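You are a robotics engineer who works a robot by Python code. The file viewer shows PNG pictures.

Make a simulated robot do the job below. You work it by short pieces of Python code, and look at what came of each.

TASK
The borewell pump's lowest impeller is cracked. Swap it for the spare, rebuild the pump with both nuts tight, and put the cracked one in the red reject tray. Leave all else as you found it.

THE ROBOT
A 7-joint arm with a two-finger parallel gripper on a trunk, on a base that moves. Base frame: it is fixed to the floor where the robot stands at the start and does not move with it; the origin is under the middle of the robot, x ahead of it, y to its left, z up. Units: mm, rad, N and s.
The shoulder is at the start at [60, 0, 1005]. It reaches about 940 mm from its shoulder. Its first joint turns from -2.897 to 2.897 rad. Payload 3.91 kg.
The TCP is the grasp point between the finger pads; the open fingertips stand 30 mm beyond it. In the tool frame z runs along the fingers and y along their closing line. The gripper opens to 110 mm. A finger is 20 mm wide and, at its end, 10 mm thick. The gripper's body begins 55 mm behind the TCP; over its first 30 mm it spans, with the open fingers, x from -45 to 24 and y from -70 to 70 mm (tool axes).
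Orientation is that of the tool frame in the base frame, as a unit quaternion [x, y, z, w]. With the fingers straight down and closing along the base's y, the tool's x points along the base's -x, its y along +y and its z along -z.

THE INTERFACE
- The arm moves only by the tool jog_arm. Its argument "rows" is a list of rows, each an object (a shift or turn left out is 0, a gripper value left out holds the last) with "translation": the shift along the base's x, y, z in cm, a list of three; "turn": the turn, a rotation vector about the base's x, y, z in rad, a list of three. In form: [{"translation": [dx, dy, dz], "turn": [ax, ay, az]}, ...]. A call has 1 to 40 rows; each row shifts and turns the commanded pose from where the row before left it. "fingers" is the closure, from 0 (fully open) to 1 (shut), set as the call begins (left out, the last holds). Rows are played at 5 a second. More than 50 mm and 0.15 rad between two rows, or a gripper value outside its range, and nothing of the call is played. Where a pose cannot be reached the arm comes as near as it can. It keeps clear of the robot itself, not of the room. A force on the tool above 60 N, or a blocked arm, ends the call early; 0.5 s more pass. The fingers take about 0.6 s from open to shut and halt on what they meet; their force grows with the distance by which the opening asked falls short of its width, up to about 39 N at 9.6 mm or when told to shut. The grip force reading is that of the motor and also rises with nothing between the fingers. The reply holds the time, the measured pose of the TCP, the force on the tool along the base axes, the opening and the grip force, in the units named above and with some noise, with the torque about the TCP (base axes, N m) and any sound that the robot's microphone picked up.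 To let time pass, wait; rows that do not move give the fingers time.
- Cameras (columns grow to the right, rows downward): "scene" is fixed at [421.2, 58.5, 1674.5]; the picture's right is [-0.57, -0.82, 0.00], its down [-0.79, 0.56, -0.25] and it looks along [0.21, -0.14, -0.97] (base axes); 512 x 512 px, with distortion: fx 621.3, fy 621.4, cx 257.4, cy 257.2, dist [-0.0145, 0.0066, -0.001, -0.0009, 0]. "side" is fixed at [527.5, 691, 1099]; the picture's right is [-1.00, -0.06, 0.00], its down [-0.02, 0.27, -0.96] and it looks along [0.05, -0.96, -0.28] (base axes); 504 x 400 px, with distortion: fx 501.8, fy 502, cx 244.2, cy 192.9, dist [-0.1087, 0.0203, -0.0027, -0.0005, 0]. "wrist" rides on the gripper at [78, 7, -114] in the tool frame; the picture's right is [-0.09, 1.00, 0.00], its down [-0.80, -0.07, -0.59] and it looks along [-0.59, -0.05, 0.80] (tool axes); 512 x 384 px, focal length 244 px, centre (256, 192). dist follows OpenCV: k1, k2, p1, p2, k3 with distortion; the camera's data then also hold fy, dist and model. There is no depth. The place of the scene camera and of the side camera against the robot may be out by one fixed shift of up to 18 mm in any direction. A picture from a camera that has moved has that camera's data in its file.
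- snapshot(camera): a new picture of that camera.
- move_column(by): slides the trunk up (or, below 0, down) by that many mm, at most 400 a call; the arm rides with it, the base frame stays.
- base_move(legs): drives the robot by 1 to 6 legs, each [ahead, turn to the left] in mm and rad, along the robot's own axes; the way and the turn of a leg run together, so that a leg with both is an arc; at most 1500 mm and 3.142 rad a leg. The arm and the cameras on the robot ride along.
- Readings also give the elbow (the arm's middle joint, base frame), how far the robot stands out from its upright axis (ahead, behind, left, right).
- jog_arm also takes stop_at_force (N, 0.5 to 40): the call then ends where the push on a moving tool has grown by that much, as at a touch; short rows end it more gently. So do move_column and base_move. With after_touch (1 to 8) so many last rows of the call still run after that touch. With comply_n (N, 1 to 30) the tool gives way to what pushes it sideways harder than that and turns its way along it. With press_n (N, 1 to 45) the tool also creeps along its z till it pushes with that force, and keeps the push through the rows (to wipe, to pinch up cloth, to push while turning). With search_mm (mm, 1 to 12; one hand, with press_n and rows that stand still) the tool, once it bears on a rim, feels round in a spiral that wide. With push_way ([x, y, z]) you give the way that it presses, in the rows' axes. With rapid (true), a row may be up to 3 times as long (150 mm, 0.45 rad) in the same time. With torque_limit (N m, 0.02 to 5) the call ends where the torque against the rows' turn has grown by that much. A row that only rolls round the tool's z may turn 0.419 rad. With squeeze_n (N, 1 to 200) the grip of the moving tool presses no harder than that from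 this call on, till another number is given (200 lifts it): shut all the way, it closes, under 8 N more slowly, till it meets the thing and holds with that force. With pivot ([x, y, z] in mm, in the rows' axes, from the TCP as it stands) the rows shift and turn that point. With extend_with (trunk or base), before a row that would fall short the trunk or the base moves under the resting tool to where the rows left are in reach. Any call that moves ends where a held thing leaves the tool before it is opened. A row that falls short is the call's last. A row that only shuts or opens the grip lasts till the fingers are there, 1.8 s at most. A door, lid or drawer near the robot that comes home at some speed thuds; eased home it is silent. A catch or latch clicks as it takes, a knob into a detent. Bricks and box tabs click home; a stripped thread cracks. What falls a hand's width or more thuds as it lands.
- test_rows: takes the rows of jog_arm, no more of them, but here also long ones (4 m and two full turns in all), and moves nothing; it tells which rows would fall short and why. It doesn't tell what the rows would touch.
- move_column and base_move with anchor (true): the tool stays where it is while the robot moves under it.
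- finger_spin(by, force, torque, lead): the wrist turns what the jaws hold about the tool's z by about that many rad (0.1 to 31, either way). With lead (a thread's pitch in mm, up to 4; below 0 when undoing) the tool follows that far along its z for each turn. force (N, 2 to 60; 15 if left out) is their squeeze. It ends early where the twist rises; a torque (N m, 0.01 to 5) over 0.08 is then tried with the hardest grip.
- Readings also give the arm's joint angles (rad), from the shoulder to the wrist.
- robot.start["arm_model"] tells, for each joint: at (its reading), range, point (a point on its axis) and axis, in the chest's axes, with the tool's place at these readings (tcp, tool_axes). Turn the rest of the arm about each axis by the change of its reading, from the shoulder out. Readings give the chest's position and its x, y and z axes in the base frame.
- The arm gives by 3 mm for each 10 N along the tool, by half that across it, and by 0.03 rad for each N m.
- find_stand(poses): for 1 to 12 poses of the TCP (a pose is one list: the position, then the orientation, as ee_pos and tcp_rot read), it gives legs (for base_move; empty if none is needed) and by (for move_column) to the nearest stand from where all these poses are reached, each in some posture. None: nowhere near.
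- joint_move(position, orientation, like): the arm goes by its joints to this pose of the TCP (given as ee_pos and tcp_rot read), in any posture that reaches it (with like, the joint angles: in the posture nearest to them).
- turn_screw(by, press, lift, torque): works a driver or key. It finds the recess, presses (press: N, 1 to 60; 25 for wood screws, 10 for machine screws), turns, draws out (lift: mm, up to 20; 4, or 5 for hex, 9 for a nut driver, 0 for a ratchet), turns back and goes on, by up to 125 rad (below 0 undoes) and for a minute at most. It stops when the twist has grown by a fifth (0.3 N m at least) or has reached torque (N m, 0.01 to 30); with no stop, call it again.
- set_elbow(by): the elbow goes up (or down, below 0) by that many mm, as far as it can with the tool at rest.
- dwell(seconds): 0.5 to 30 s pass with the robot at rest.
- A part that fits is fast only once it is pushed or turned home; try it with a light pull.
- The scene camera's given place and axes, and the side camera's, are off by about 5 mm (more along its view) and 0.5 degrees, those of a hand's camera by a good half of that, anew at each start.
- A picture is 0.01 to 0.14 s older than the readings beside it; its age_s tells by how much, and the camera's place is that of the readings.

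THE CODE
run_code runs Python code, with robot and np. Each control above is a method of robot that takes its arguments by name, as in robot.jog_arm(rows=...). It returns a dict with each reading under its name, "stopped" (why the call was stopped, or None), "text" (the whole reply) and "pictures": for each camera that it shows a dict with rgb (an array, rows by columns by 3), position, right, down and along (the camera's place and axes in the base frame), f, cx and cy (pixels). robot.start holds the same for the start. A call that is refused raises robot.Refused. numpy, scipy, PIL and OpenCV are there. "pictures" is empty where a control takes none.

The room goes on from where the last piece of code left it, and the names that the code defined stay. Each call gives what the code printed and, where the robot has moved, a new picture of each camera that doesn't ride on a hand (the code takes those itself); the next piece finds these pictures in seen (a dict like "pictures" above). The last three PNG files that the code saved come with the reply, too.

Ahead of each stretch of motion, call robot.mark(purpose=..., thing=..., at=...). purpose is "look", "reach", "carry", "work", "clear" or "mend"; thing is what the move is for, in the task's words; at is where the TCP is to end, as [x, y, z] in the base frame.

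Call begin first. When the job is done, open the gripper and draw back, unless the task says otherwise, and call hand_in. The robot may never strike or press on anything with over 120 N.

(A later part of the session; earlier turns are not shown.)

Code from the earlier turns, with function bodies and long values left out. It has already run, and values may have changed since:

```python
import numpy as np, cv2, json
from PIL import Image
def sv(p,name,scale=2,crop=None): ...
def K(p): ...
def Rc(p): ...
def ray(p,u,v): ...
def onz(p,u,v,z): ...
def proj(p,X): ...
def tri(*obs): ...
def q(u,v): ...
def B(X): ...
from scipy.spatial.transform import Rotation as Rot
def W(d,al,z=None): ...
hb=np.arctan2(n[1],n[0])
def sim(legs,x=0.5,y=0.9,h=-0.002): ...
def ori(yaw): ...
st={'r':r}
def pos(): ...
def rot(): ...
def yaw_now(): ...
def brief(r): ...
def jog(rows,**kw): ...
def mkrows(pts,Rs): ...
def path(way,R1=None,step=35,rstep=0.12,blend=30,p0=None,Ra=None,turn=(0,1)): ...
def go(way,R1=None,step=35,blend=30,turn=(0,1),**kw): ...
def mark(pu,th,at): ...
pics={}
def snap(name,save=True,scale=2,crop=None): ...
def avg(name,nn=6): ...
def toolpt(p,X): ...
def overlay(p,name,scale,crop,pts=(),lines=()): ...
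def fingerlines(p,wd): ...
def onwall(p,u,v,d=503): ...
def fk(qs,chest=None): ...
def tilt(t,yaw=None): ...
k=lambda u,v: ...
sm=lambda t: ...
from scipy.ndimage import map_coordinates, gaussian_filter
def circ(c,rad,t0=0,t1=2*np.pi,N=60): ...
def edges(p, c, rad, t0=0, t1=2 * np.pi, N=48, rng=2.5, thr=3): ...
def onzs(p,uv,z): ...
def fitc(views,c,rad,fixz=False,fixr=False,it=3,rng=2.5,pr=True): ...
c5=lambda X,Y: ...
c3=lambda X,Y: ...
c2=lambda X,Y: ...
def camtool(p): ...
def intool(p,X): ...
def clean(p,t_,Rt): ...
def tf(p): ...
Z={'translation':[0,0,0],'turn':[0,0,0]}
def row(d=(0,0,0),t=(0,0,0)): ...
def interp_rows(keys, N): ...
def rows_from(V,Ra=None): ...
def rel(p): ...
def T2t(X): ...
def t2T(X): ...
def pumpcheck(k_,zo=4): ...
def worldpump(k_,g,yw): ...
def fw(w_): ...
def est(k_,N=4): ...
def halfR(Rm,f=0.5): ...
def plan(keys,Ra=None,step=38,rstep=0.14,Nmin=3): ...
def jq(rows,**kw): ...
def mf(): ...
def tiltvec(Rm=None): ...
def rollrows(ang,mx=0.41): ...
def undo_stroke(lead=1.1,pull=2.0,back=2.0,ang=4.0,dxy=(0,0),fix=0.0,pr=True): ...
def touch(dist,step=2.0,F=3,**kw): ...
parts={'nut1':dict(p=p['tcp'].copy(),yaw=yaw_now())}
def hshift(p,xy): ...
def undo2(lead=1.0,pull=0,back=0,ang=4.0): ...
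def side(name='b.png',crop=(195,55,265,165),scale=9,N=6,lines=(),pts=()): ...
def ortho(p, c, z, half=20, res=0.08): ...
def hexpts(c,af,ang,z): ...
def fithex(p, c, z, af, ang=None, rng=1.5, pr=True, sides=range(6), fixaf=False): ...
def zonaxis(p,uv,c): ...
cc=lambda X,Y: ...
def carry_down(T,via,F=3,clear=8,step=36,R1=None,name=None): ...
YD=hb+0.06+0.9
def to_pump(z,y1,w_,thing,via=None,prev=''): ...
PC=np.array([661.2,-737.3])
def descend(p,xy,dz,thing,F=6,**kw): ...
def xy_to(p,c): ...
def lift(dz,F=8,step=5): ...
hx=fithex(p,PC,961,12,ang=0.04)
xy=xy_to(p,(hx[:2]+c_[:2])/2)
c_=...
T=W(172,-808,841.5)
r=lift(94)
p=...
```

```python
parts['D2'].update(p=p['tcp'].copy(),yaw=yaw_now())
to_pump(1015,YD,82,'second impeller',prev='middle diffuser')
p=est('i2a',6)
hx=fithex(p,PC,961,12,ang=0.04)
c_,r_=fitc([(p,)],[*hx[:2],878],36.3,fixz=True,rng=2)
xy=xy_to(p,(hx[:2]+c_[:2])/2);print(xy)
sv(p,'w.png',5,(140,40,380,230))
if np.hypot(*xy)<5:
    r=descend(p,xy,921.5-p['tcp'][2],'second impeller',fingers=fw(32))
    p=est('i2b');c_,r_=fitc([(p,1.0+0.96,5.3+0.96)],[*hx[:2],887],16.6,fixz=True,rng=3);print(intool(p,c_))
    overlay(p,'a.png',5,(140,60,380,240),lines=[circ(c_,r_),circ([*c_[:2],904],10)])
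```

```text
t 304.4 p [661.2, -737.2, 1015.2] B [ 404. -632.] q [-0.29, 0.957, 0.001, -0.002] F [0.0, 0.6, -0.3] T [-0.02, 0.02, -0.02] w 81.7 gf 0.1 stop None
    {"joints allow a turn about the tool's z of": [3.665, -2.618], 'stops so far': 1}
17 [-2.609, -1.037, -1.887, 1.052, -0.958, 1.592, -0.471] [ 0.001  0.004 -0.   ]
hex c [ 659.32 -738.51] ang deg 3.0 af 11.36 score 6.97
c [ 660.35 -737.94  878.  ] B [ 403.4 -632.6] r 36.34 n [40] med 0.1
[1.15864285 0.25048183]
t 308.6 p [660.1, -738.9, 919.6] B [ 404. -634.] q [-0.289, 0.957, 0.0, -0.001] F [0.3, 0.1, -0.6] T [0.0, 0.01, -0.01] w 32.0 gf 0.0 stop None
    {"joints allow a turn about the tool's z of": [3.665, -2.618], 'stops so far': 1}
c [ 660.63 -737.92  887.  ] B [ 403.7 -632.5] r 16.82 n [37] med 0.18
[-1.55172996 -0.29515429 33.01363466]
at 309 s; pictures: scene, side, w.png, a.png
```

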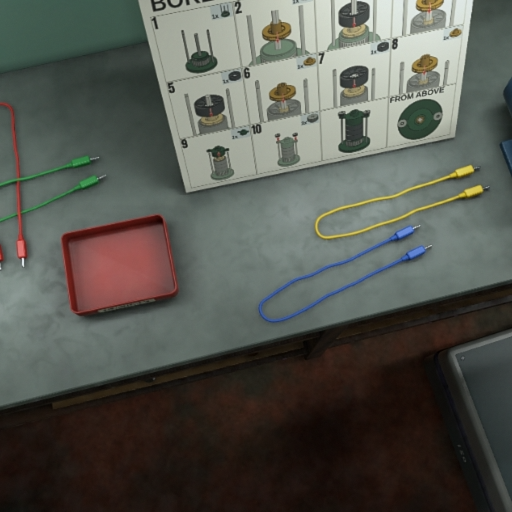

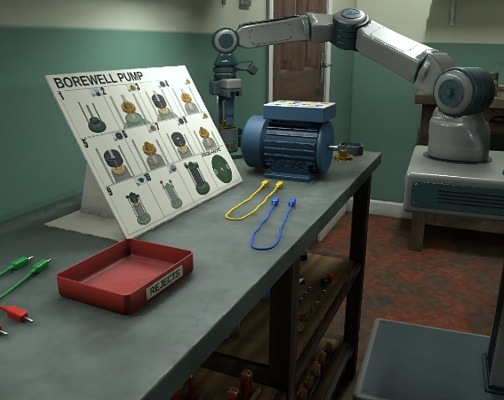

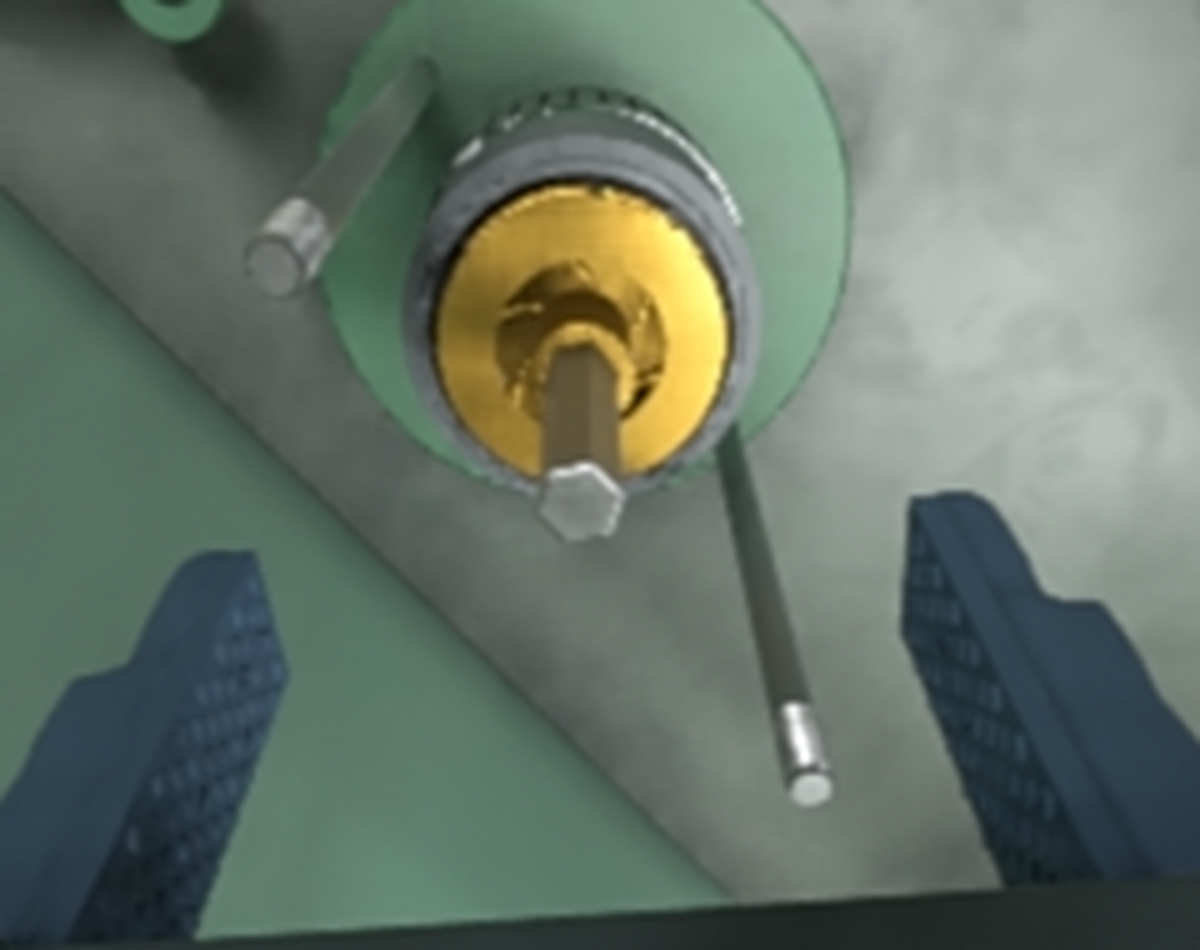

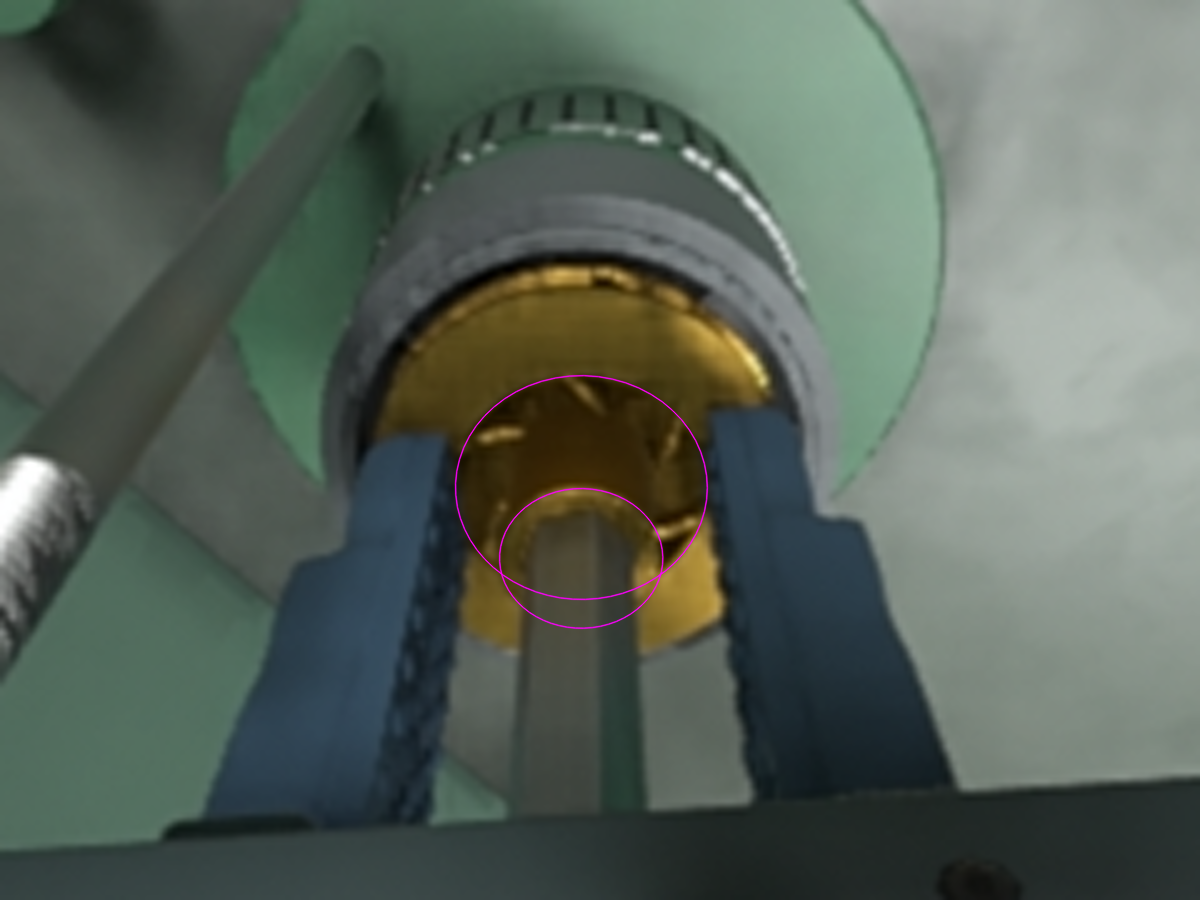

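```python
jog([row(hshift(p,(-1.0,-0.3))),Z,Z],fingers=fw(14))
p=est('i2c');parts['I2']=dict(grip=p['tcp'].copy(),gyaw=yaw_now())
T=W(212,-724,841.5);mark('carry','second impeller',T)
r=lift(92)
p=est('i2d');sv(np.hstack([pics[k_]['rgb'][40:230,150:370] for k_ in ['i2c','i2d']]),'a.png',3.6)
if r['stopped'] is None and -2<mf()[2]<-0.5 and pos()[2]>1009:
    ok=carry_down(T,[W(330,-640,1017),W(225,-718,960)])
    p=est('i2e');sv(p,'w.png',2);print(ok)
```

```text
t 309.2 p [659.7, -738.1, 918.3] B [ 403. -633.] q [-0.289, 0.957, 0.001, -0.002] F [-2.1, -1.8, 0.1] T [-0.01, 0.07, 0.0] w 19.1 gf 20.4 stop None
    {'mean force': [-1.85, -0.73, 0.68], "joints allow a turn about the tool's z of": [3.665, -2.618], 'stops so far': 1}
t 313.8 p [660.6, -737.9, 1011.6] B [ 404. -632.] q [-0.289, 0.957, 0.0, -0.001] F [-0.7, 0.6, -1.1] T [-0.01, -0.01, 0.01] w 19.1 gf 20.6 stop None
    {'mean force': [0.1, 0.2, -1.01], "joints allow a turn about the tool's z of": [3.665, -2.618], 'stops so far': 1}
t 316.3 p [450.4, -753.2, 849.7] B [ 213. -722.] q [-0.289, 0.957, 0.0, -0.001] F [0.8, -0.2, -0.4] T [0.02, 0.0, -0.01] w 19.1 gf 20.6 stop None
    {"joints allow a turn about the tool's z of": [3.665, -2.793], 'stops so far': 1}
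[-2.032, -0.991, -1.895, 2.019, -1.126, 1.075, -0.213] [143.4, -835.4, 1207.1] [-0.001  0.002  0.   ]
t 317.9 p [449.8, -754.4, 840.4] B [ 213. -724.] q [-0.289, 0.957, 0.0, -0.001] F [-0.7, -0.3, 0.3] T [0.01, -0.02, 0.01] w 19.1 gf 20.4 stop stopped in row 6: the force on the tool changed by as much as was asked; the commanded pose now lies on the row's line, as far along as the tool got
    {"joints allow a turn about the tool's z of": [3.665, -2.793], 'stops so far': 1, 'stopped in row 6': "the force on the tool changed by as much as was asked; the commanded pose now lies on the row's line, as far along as the tool got"}
True
at 318 s; pictures: scene, side, a.png, w.png
```

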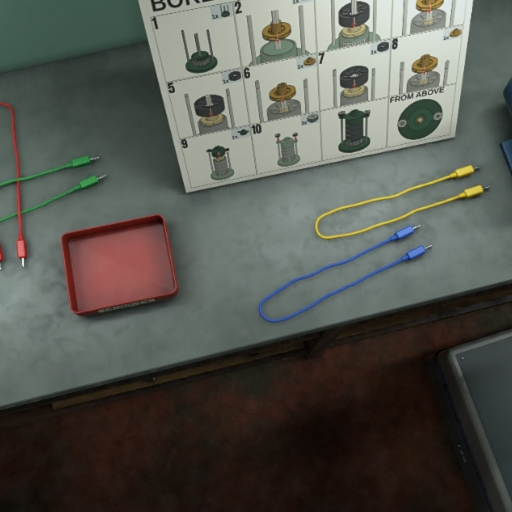

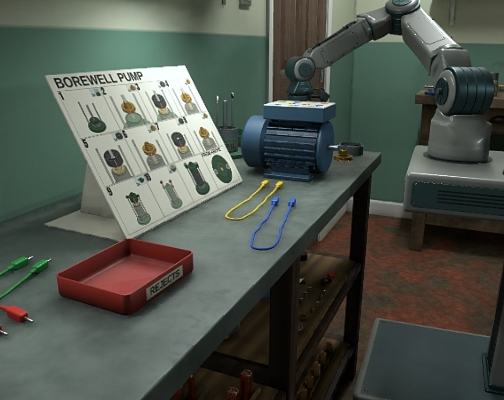

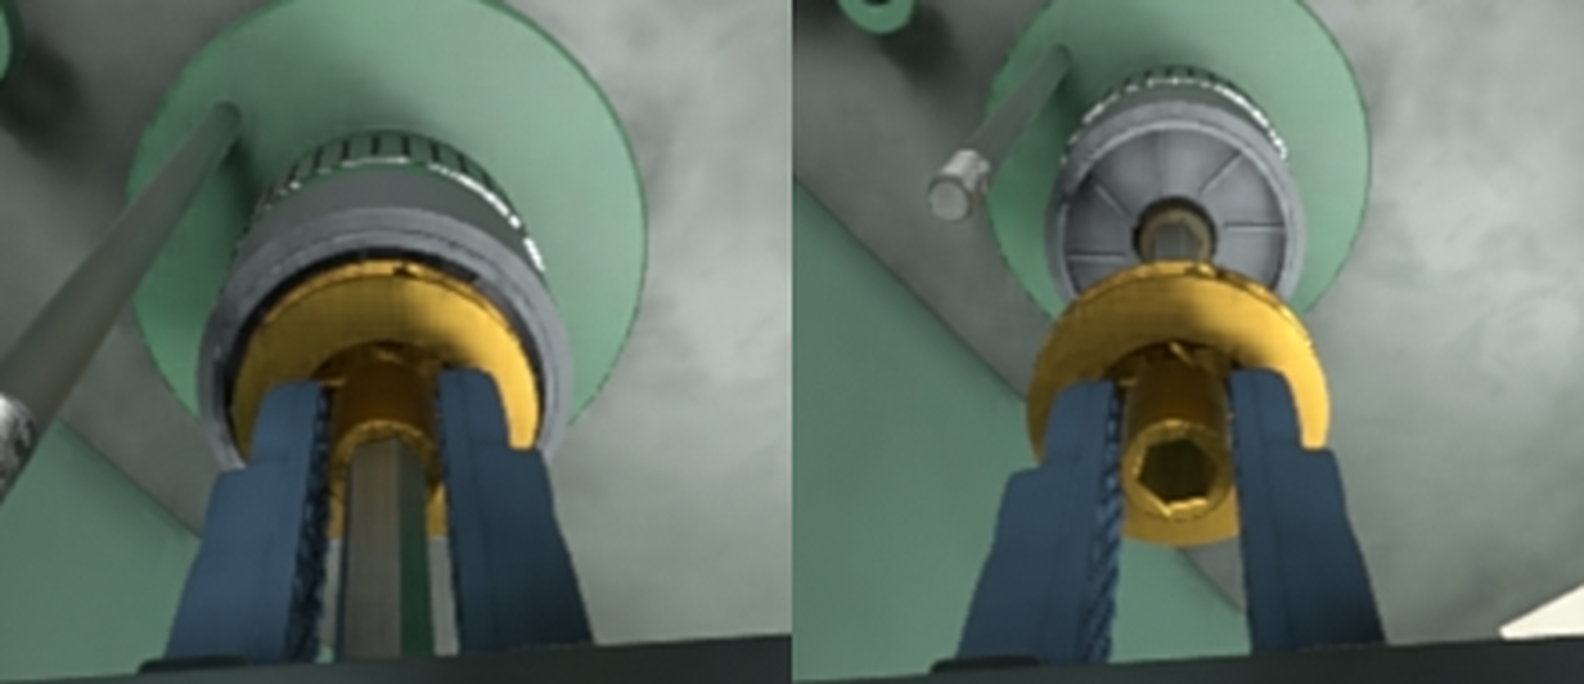

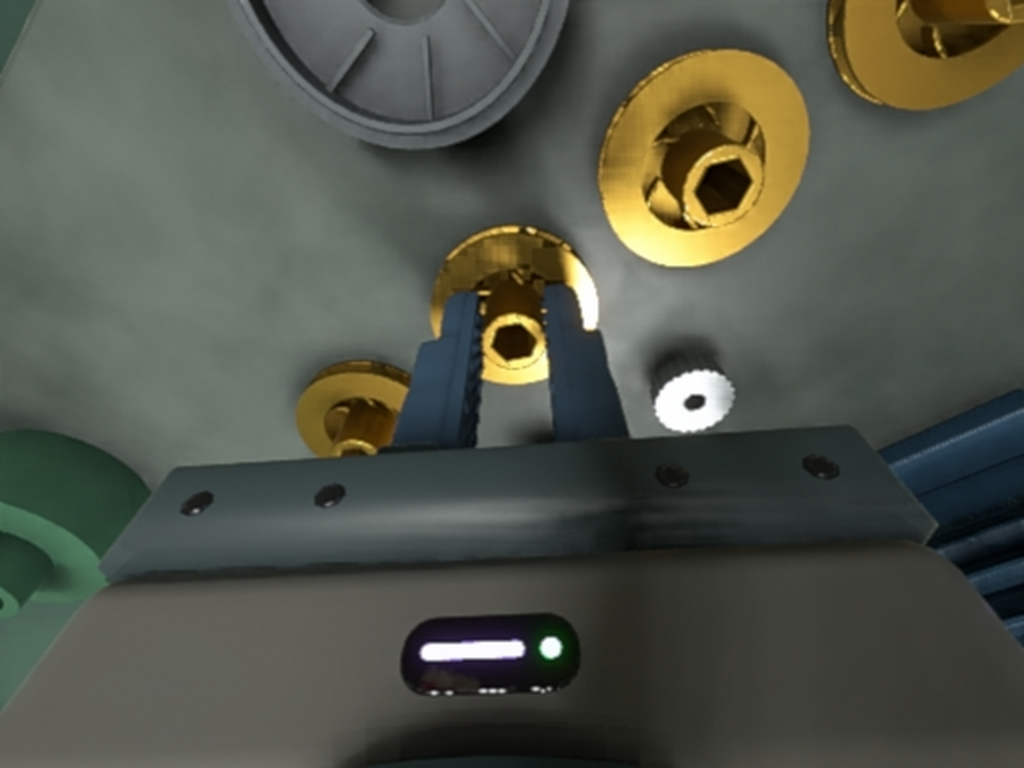

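```python
parts['I2'].update(p=p['tcp'].copy(),yaw=yaw_now())
def tipfit(p,g,z=976,r0=3.2):
    # centre of a rod's end face, by the strongest ring of radius r0
    im=gaussian_filter(p['rgb'].astype(float),(0.4,0.4,0))
    t=np.linspace(0,2*np.pi,24,endpoint=False);U=np.c_[np.cos(t),np.sin(t),0*t]
    def samp(X):
        uv=proj(p,X);return np.array([map_coordinates(im[:,:,ch],[uv[:,1],uv[:,0]],order=3,prefilter=False) for ch in range(3)]).T
    def sc(x):
        c=np.array([x[0],x[1],z]);A_=samp(c+U*(r0-0.5));B_=samp(c+U*(r0+0.5));C_=samp(c+U*1.5)
        return -np.sqrt(np.linalg.norm(A_-B_,axis=1)).mean()+0.05*np.linalg.norm(np.r_[C_,samp(c+U*2.3)].std(0))
    G=[(sc((g[0]+i,g[1]+j)),g[0]+i,g[1]+j) for i in np.arange(-3,3.1,0.75) for j in np.arange(-3,3.1,0.75)]
    from scipy.optimize import minimize
    x0=np.array(min(G)[1:]);s_=minimize(sc,x0,method='Nelder-Mead',options=dict(initial_simplex=np.vstack([x0,x0+np.eye(2)*0.4]),xatol=0.01,fatol=1e-3))
    return np.array([*s_.x,z])
def rodguess(c=None,ang=0.055): 
    c=PC if c is None else c;v=np.array([-np.sin(hb+ang),np.cos(hb+ang)])*54;return c-v,c+v
ims=[]
for k_ in ['c1','i4a','i4d','i3d','d3a','d2a','i2a']:
    p_=pics[k_];gR,gL=rodguess(np.array([661.5,-737.7]));tR=tipfit(p_,gR);tL=tipfit(p_,gL);v=tL-tR
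    print(k_,'mid',((tR+tL)/2)[:2].round(2),'len',np.linalg.norm(v).round(2),'ang',round(np.arctan2(-v[0],v[1])-hb,4),'tcp z',p_['tcp'][2].round(1))
    col=[]
    for t_ in (tR,tL):
        uv=proj(p_,t_)[0].astype(int);overlay(p_,'t.png',9,(uv[0]-11,uv[1]-11,uv[0]+11,uv[1]+11),lines=[circ(t_,3.2)]);col.append(np.array(Image.open('t.png')))
    ims.append(np.vstack(col))
Image.fromarray(np.hstack(ims)).save('a.png')
import os;os.remove('t.png')
```

```text
c1 mid [ 662.53 -738.43] len 107.01 ang 0.0484 tcp z 1029.1
i4a mid [ 662.28 -737.86] len 107.23 ang 0.0468 tcp z 1012.3
i4d mid [ 661.94 -738.02] len 106.6 ang 0.0466 tcp z 1011.5
i3d mid [ 662.09 -737.27] len 106.34 ang 0.045 tcp z 1011.9
d3a mid [ 661.59 -738.47] len 106.39 ang 0.0406 tcp z 1015.4
d2a mid [ 661.17 -737.28] len 106.95 ang 0.0382 tcp z 1015.7
i2a mid [ 661.42 -737.45] len 106.83 ang 0.0396 tcp z 1016.1
at 318 s; pictures: a.png
```

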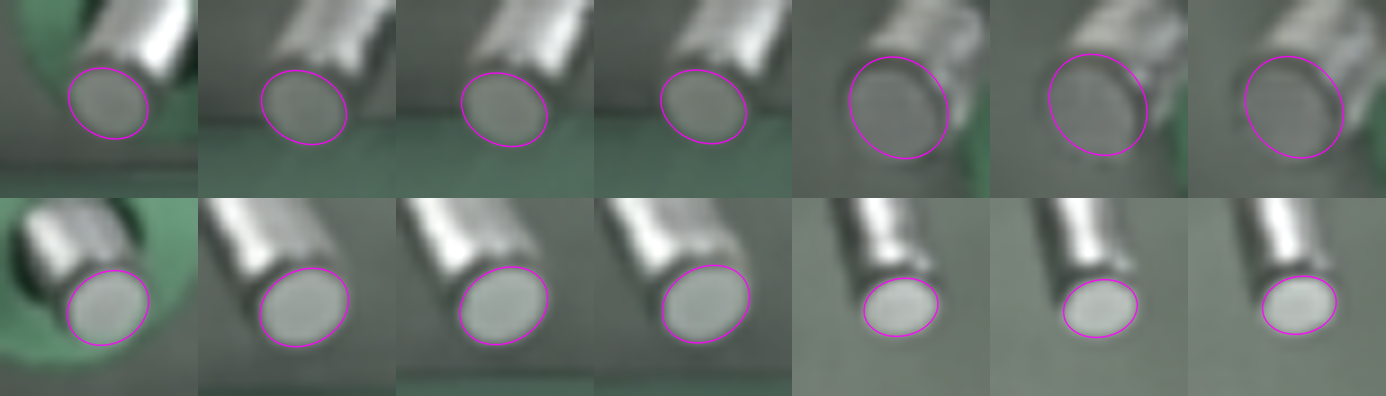

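```python
YR=hb+0.044;AL=np.radians(42);PC=np.array([661.0,-737.6])
def lean(yaw,al_): return Rot.from_rotvec([0,0,yaw-hb])*tilt(al_)
uR=-np.array([np.cos(YR),np.sin(YR),0]);aR=np.array([-np.sin(YR),np.cos(YR),0])
def plan2(keys,Ra=None,step=38,rstep=0.14,Nmin=3):
    # keys: (u, position, yaw, lean)
    from scipy.interpolate import PchipInterpolator as PI
    f=PI([k_[0] for k_ in keys],np.array([np.r_[k_[1],k_[2],k_[3]] for k_ in keys]))
    for N in range(Nmin,80):
        u=np.r_[0,np.cumsum(np.r_[0.5,np.ones(N-2),0.5])];u/=u[-1];V=f(u)
        Rs=[lean(v[3],v[4]) for v in V]
        if Ra is not None: Rs[0]=Ra
        rows=mkrows(V[:,:3],Rs)
        if max(np.linalg.norm(r_['turn']) for r_ in rows)<=rstep and max(np.linalg.norm(r_['translation']) for r_ in rows)*10<=step:
            st['plan']=(V[:,:3],Rs);return rows
def show_plan():
    for X,R_ in zip(*st['plan']):
        tip=X+R_.apply([0,0,30]);cam=min((X+R_.apply(c_) for c_ in [(103,7,-121),(86,7,-103)]),key=lambda v:v[2])
        print('tip',B(tip),round(tip[2]),'cam',B(cam),round(cam[2]))
RL_=lean(YR,AL);zt=RL_.apply([0,0,1])
GD1=np.array([*PC,862.0])-2*uR-30*zt
PRE=GD1-40*zt
s0=p['tcp'];y0=yaw_now()
rows=plan2([(0,s0,y0,0),(0.22,s0+[0,0,55],y0-0.1,0.05),(0.7,W(305,-660,940),YR+0.15,AL*0.8),(1,PRE,YR,AL)],halfR(p['R']),rstep=0.145)
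show_plan();print(len(rows),robot.test_rows(rows=rows+[row(zt*40)])['text'])
```

```text
tip [ 213. -724.] 812 cam [ 158. -790.] 945
tip [ 213. -724.] 821 cam [ 157. -789.] 954
tip [ 214. -723.] 840 cam [ 155. -789.] 972
tip [ 214. -723.] 855 cam [ 152. -788.] 986
tip [ 214. -722.] 867 cam [ 148. -788.] 995
tip [ 218. -720.] 876 cam [ 145. -784.] 1001
tip [ 227. -713.] 884 cam [ 144. -776.] 1003
tip [ 241. -703.] 892 cam [ 145. -763.] 1002
tip [ 258. -692.] 899 cam [ 148. -746.] 999
tip [ 276. -680.] 906 cam [ 153. -726.] 994
tip [ 295. -670.] 911 cam [ 161. -706.] 988
tip [ 311. -661.] 914 cam [ 171. -688.] 982
tip [ 325. -655.] 915 cam [ 180. -675.] 976
tip [ 338. -650.] 914 cam [ 190. -663.] 969
tip [ 350. -645.] 910 cam [ 200. -653.] 960
tip [ 362. -640.] 904 cam [ 210. -644.] 950
tip [ 373. -635.] 896 cam [ 221. -636.] 939
tip [ 379. -633.] 892 cam [ 226. -633.] 933
17 every row is in reach
at 318 s; pictures: scene, side
```

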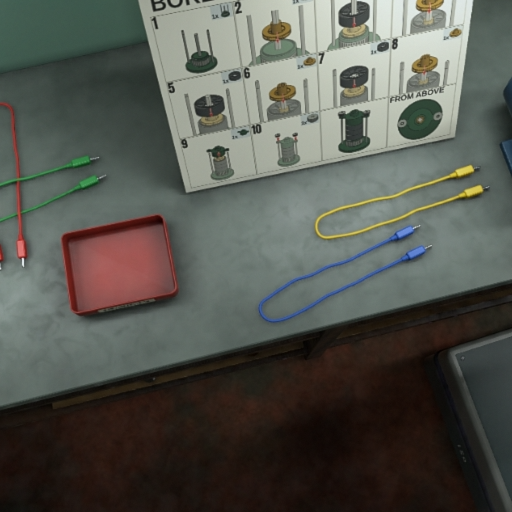

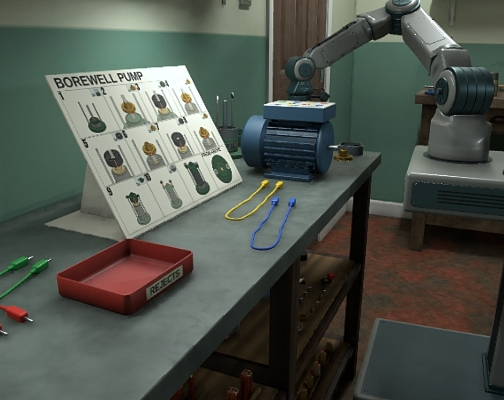

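```python
mark('clear','second impeller',s0+[0,0,30]);jq([Z],fingers=fw(75.5))
mark('reach','lowest diffuser',PRE)
jog(rows);print(st['r']['joint angles'],st['r']['elbow'],(rot()*RL_.inv()).as_rotvec().round(3))
p=est('d1a',6)
L=[circ([*PC,878],36.2),circ([*PC,881],30.5),circ([*PC,852],36.2)]+[np.array([[*(g+s_*4*aR[:2]),812],[*(g+s_*4*aR[:2]),930]]) for g in (PC+53.4*aR[:2],PC-53.4*aR[:2]) for s_ in (-1,1)]
overlay(p,'a.png',4,(100,20,420,250),lines=L)
```

```text
t 322.6 p [618.4, -721.9, 912.9] B [ 359. -633.] q [0.148, 0.921, -0.062, 0.354] F [0.3, 0.0, -0.7] T [-0.02, -0.04, 0.03] w 75.0 gf 0.0 stop None
    {"joints allow a turn about the tool's z of": [1.745, -4.887], 'stops so far': 1}
[-2.354, -0.744, -2.157, 2.011, -1.922, 0.504, 1.566] [215.3, -751.7, 1275.0] [-0.01   0.001  0.002]
at 323 s; pictures: scene, side, a.png
```

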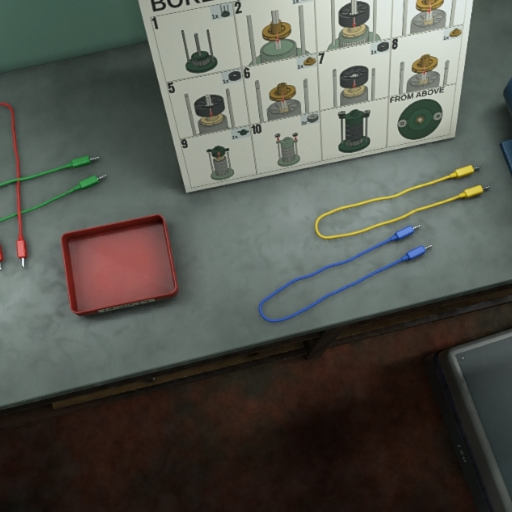

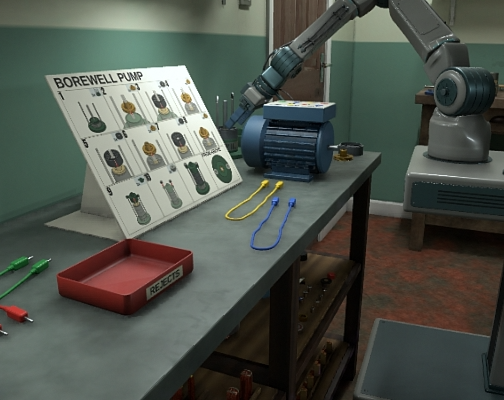

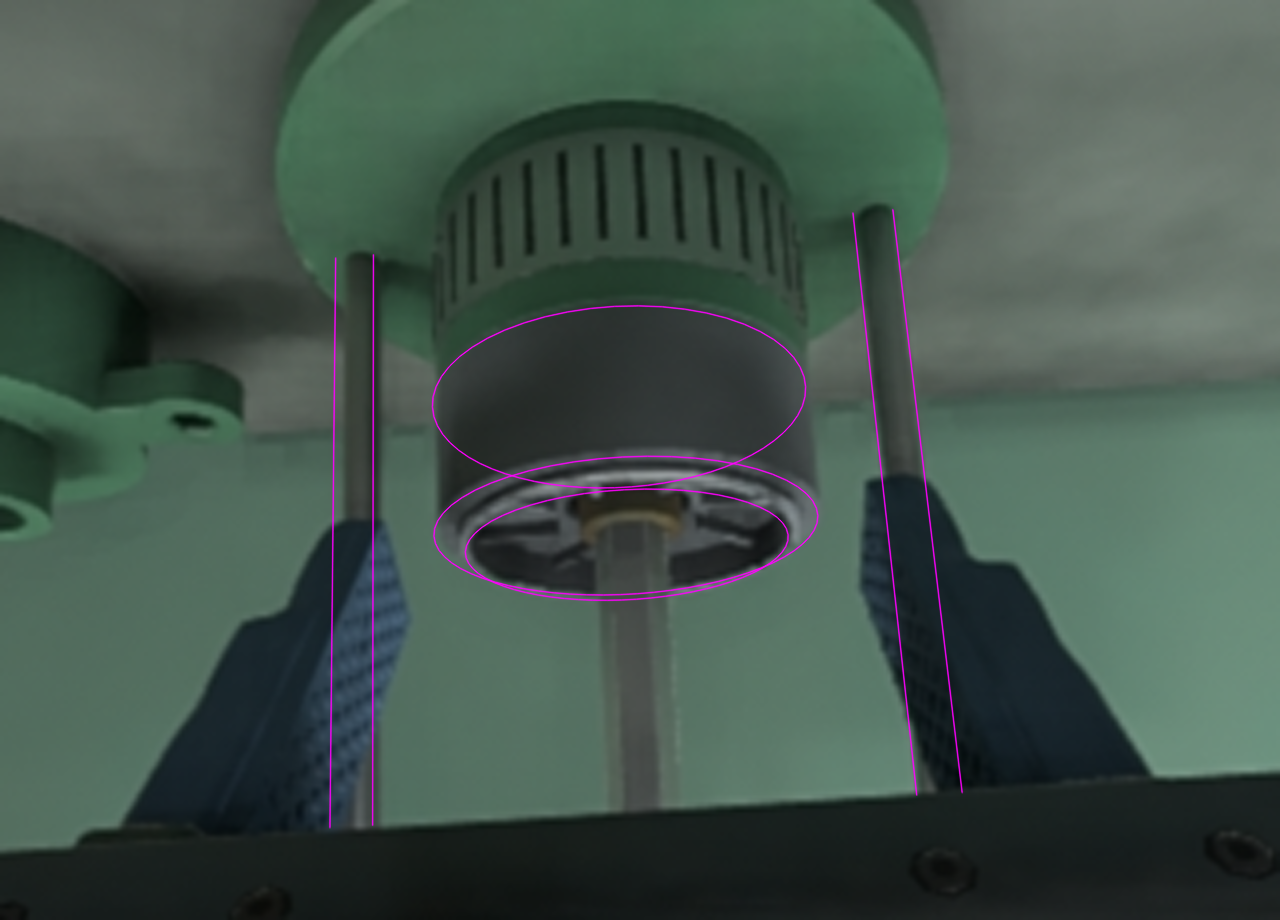

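```python
def rodcenters(p,c,zs=(820,828,836,844,852),half=53.0):
    # centres of both rods across the picture, in the vertical plane of the rods
    im=gaussian_filter(p['rgb'].astype(float),(0.4,0.4,0));out=[]
    for sg in (-1,1):
        s=np.arange(-10,10.01,0.1);pr=0
        for z in zs:
            X=np.array([c[0],c[1],z])+(sg*half+s)[:,None]*aR;uv=proj(p,X)
            pr=pr+np.array([map_coordinates(im[:,:,ch],[uv[:,1],uv[:,0]],order=3,prefilter=False) for ch in range(3)]).T
        g=np.linalg.norm(pr[8:]-pr[:-8],axis=1);ss=s[4:-4];k_=83
        j=(np.sqrt(g[:-k_])+np.sqrt(g[k_:])).argmax();out.append(sg*half+(ss[j]+ss[j+k_])/2)
    return np.array(out)
def pump_side(p,c,zs):
    c=np.array(c[:2],float)
    for i in range(3):
        o=rodcenters(p,c,zs);v=np.r_[c-p['position'][:2]];dist=v@(-uR[:2])
        c=c+aR[:2]*o.mean();c=p['position'][:2]+(c-p['position'][:2])*106/(o[1]-o[0])
    return c
c_=pump_side(p,PC,(838,842,846,850,854,858));print(c_,c_-PC,intool(p,[*c_,868]))
err=(RL_*p['R'].inv()).as_rotvec();print(err)
goal=np.array([*c_,862.0])-2*uR-30*zt
d=goal-21*zt-p['tcp'];print(d)
jog([row(d*0.35,0.7*err),row(d*0.4),row(d*0.25)],stop_at_force=4)
p=est('d1b',6);c_=pump_side(p,c_,(832,836,840,844,848));print(c_,intool(p,[*c_,868]),(RL_*p['R'].inv()).as_rotvec())
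L=[circ([*c_,878],36),circ([*c_,852],36)]+[np.array([[*(g+s_*4*aR[:2]),812],[*(g+s_*4*aR[:2]),930]]) for g in (c_+53*aR[:2],c_-53*aR[:2]) for s_ in (-1,1)]
overlay(p,'a.png',4,(100,20,420,250),lines=L)
```

```text
[ 662.74137648 -737.19367508] [1.74137648 0.40632492] [-4.92598586  0.11430233 64.60966195]
[ 0.00906271 -0.00021468 -0.00207888]
[ 14.05581877  -4.90871027 -12.69154356]
t 323.7 p [631.2, -728.0, 899.9] B [ 373. -634.] q [0.15, 0.921, -0.058, 0.355] F [0.3, 0.1, -0.3] T [-0.02, -0.01, -0.04] w 75.0 gf 0.2 stop None
    {"joints allow a turn about the tool's z of": [1.745, -4.887], 'stops so far': 1}
[ 662.01475824 -737.39873422] [-2.5842388   0.2892138  46.41750346] [ 0.00160679  0.0025182  -0.00159488]
at 324 s; pictures: scene, side, a.png
```

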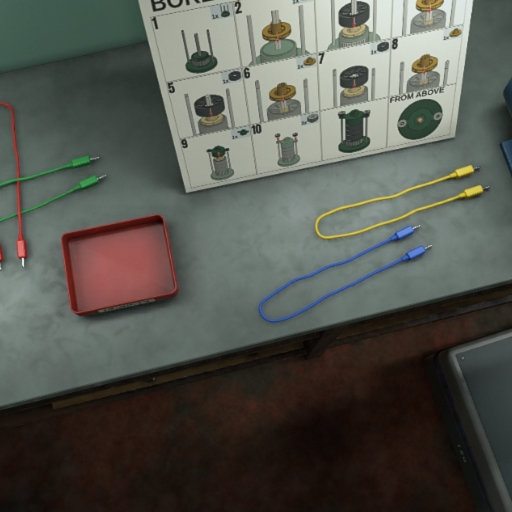

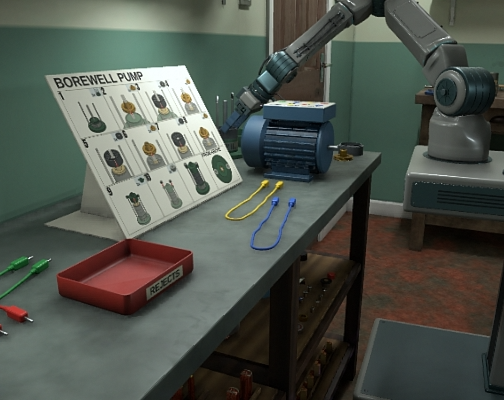

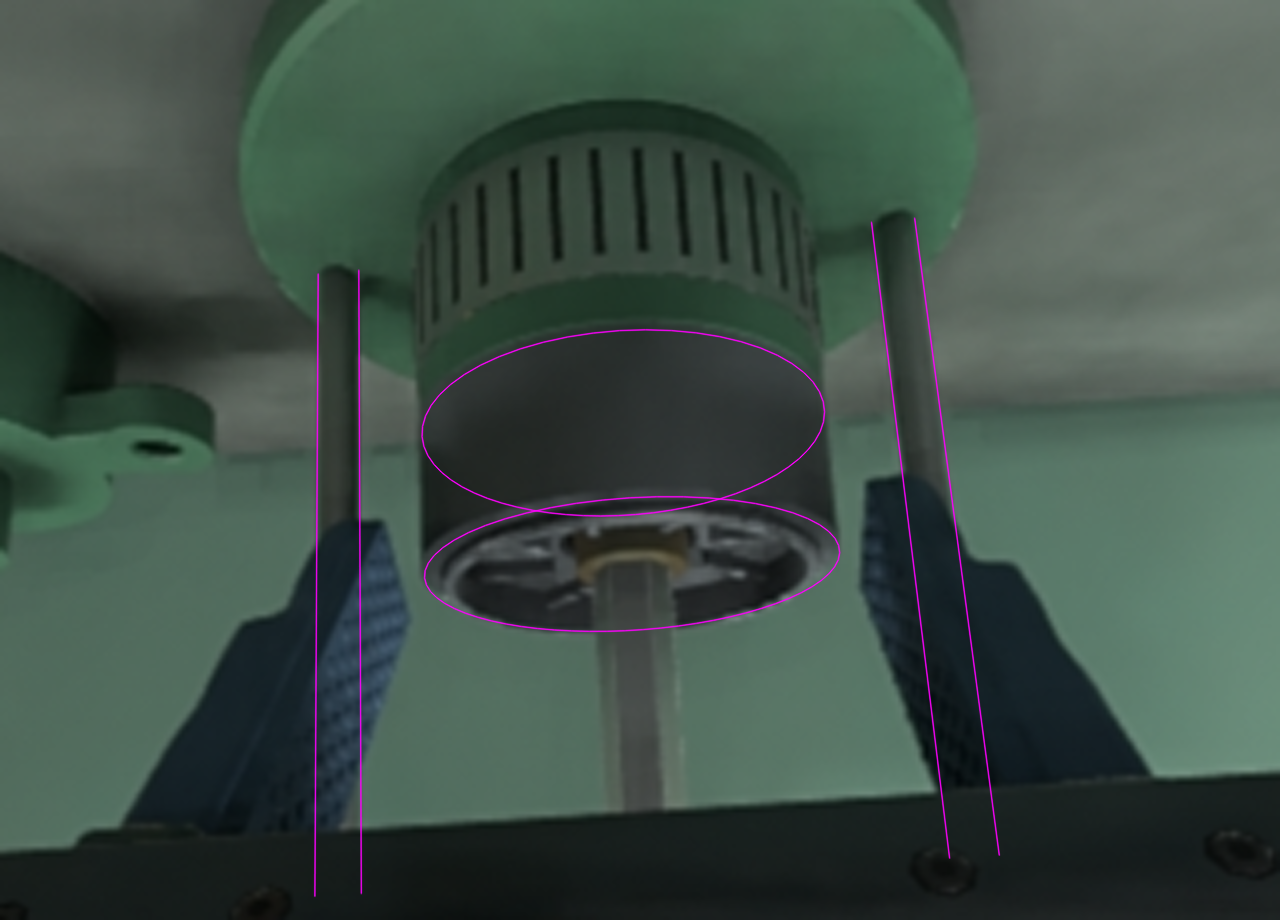

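```python
goal=np.array([*c_,861.5])-2*uR-30*zt;d=goal-p['tcp'];print(d,p['R'].inv().apply(d))
mark('reach','lowest diffuser',goal)
jog([row(d/7)]*7+[Z,Z],stop_at_force=4)
p=est('d1c',6);c_=pump_side(p,c_,(820,823,826,829));print(c_,intool(p,[*c_,868]),(RL_*p['R'].inv()).as_rotvec())
L=[circ([*c_,878],36),circ([*c_,852],36)]+[np.array([[*(g+s_*4*aR[:2]),812],[*(g+s_*4*aR[:2]),930]]) for g in (c_+53*aR[:2],c_-53*aR[:2]) for s_ in (-1,1)]
overlay(p,'a.png',4,(100,20,420,250),lines=L)
```

```text
[ 14.32002235  -4.47734963 -16.87586643] [ 0.2097096   0.30660013 22.57801111]
t 325.7 p [646.7, -731.4, 885.1] B [ 388. -631.] q [0.152, 0.922, -0.057, 0.352] F [-0.3, -0.4, -0.4] T [0.01, -0.02, 0.01] w 75.0 gf 0.0 stop None
    {'mean force': [-0.09, 0.18, -0.19], "joints allow a turn about the tool's z of": [1.745, -4.887], 'stops so far': 1}
[ 662.8243125  -737.66110753] [-2.79584253 -0.32792538 24.51002272] [-0.00284002 -0.00276323  0.00042201]
at 326 s; pictures: scene, side, a.png
```

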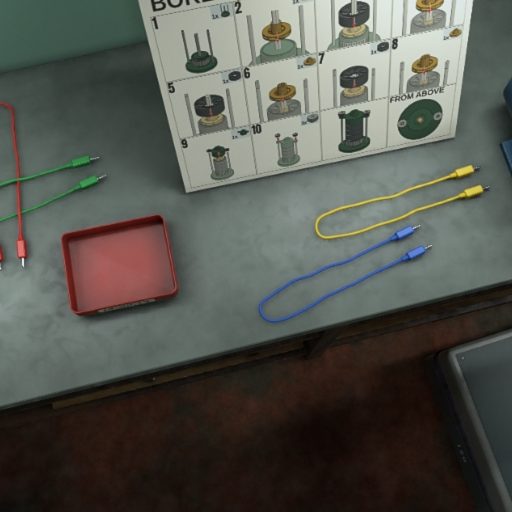

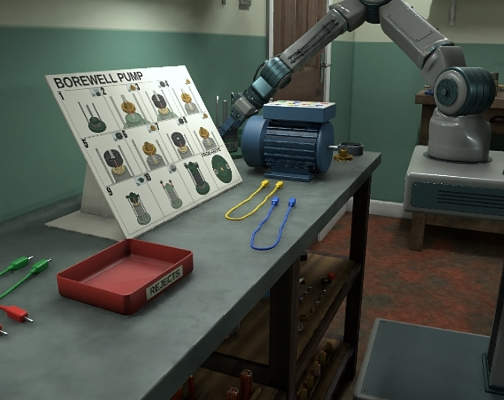

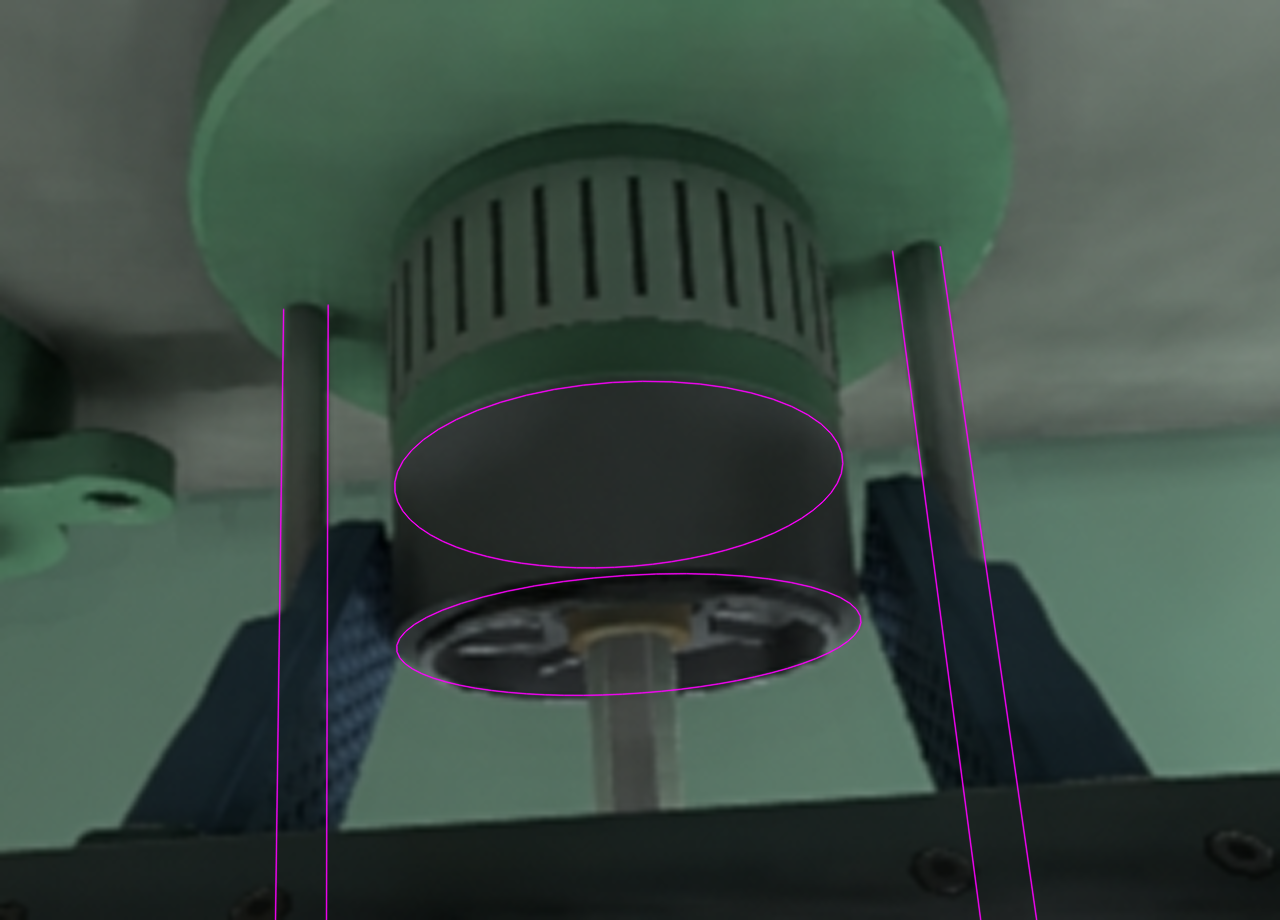

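```python
jog([Z,Z,Z],fingers=fw(64.5))
p=est('d1d');parts['D1']=dict(grip=p['tcp'].copy(),axis=c_.copy())
T=W(328,-808,833.5);mark('carry','lowest diffuser',T)
r=lift(121,F=6)
p=est('d1e');sv(np.hstack([pics[k_]['rgb'][10:240,130:390] for k_ in ['d1d','d1e']]),'a.png',3)
print(st['r']['joint angles'])
```

```text
t 326.6 p [646.7, -731.5, 885.0] B [ 388. -632.] q [0.151, 0.922, -0.057, 0.352] F [-0.1, -0.4, 0.4] T [-0.01, 0.06, 0.01] w 72.0 gf 30.4 stop None
    {'mean force': [-0.25, -0.11, -0.01], "joints allow a turn about the tool's z of": [1.745, -4.887], 'stops so far': 1}
t 332.4 p [646.8, -730.6, 1005.3] B [ 388. -631.] q [0.152, 0.922, -0.057, 0.352] F [-0.8, -0.9, -1.0] T [-0.02, -0.01, 0.01] w 72.0 gf 30.4 stop None
    {'mean force': [0.21, 0.24, -0.55], "joints allow a turn about the tool's z of": [2.269, -4.014], 'stops so far': 1}
[-2.285, -0.7, -1.983, 1.834, -1.433, 0.583, 1.075]
at 332 s; pictures: scene, side, a.png
```

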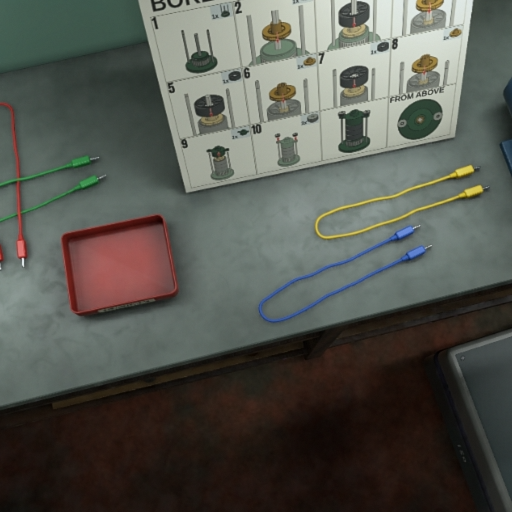

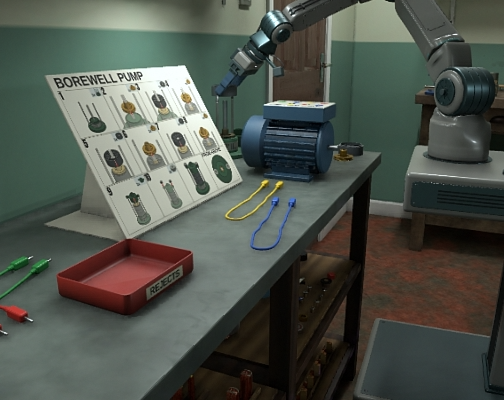

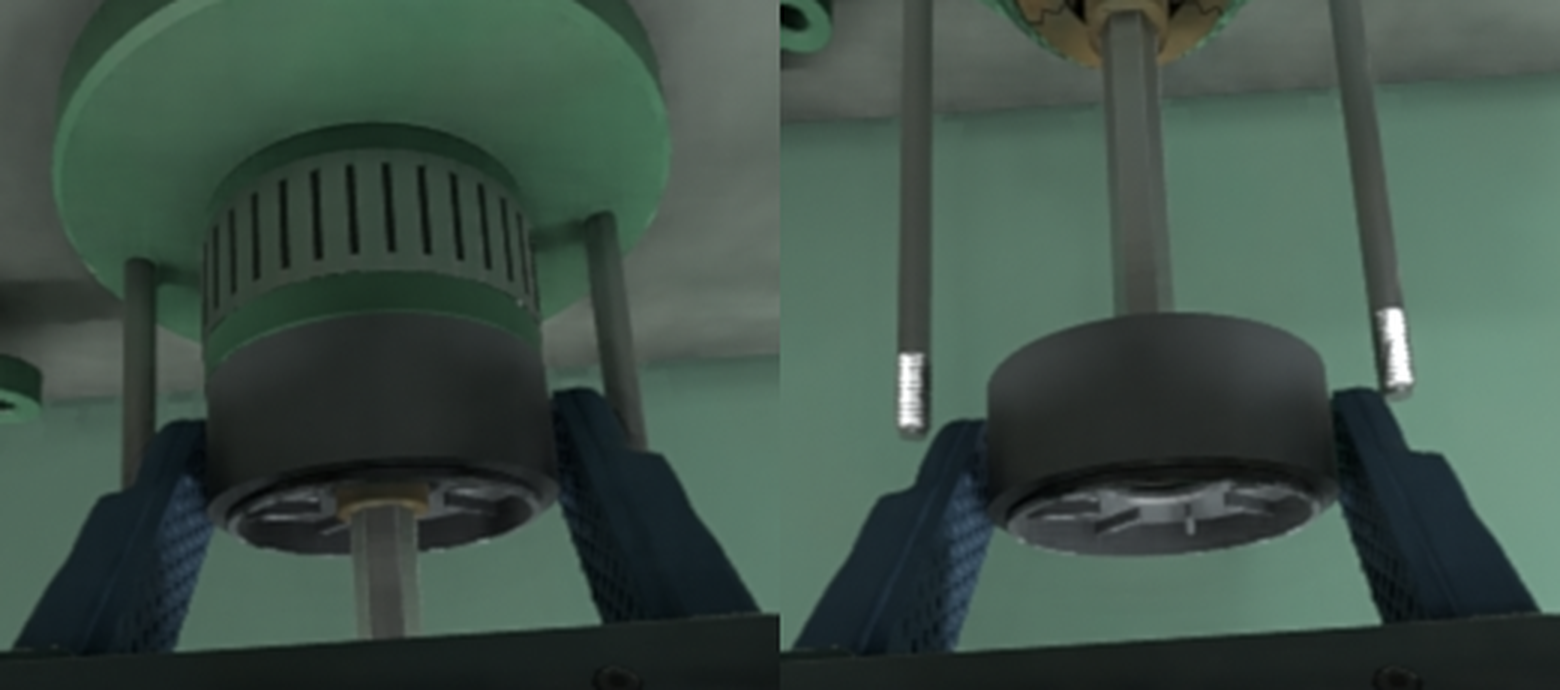

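```python
ok=carry_down(T,[W(315,-636,1008),W(322,-795,960)],step=32)
p=est('d1f');sv(p,'w.png',2);print(ok,(RL_*p['R'].inv()).as_rotvec())
```

```text
t 335.2 p [526.0, -876.2, 840.7] B [ 328. -810.] q [0.152, 0.922, -0.057, 0.352] F [0.5, -0.3, -0.4] T [0.01, 0.02, 0.01] w 72.0 gf 30.3 stop None
    {"joints allow a turn about the tool's z of": [2.094, -5.236], 'stops so far': 1}
[-1.916, -1.014, -2.08, 2.016, -2.114, 0.422, 1.283] [103.3, -852.9, 1193.6] [-0.212 -0.632  0.   ]
t 337.1 p [526.6, -875.8, 831.3] B [ 328. -809.] q [0.151, 0.922, -0.057, 0.352] F [0.1, -0.7, 0.1] T [0.01, 0.06, 0.03] w 72.0 gf 30.1 stop stopped in row 7: the force on the tool changed by as much as was asked; the commanded pose now lies on the row's line, as far along as the tool got
    {"joints allow a turn about the tool's z of": [2.094, -5.236], 'stops so far': 1, 'stopped in row 7': "the force on the tool changed by as much as was asked; the commanded pose now lies on the row's line, as far along as the tool got"}
True [-0.00205065 -0.00231157 -0.00063577]
at 337 s; pictures: scene, side, w.png
```

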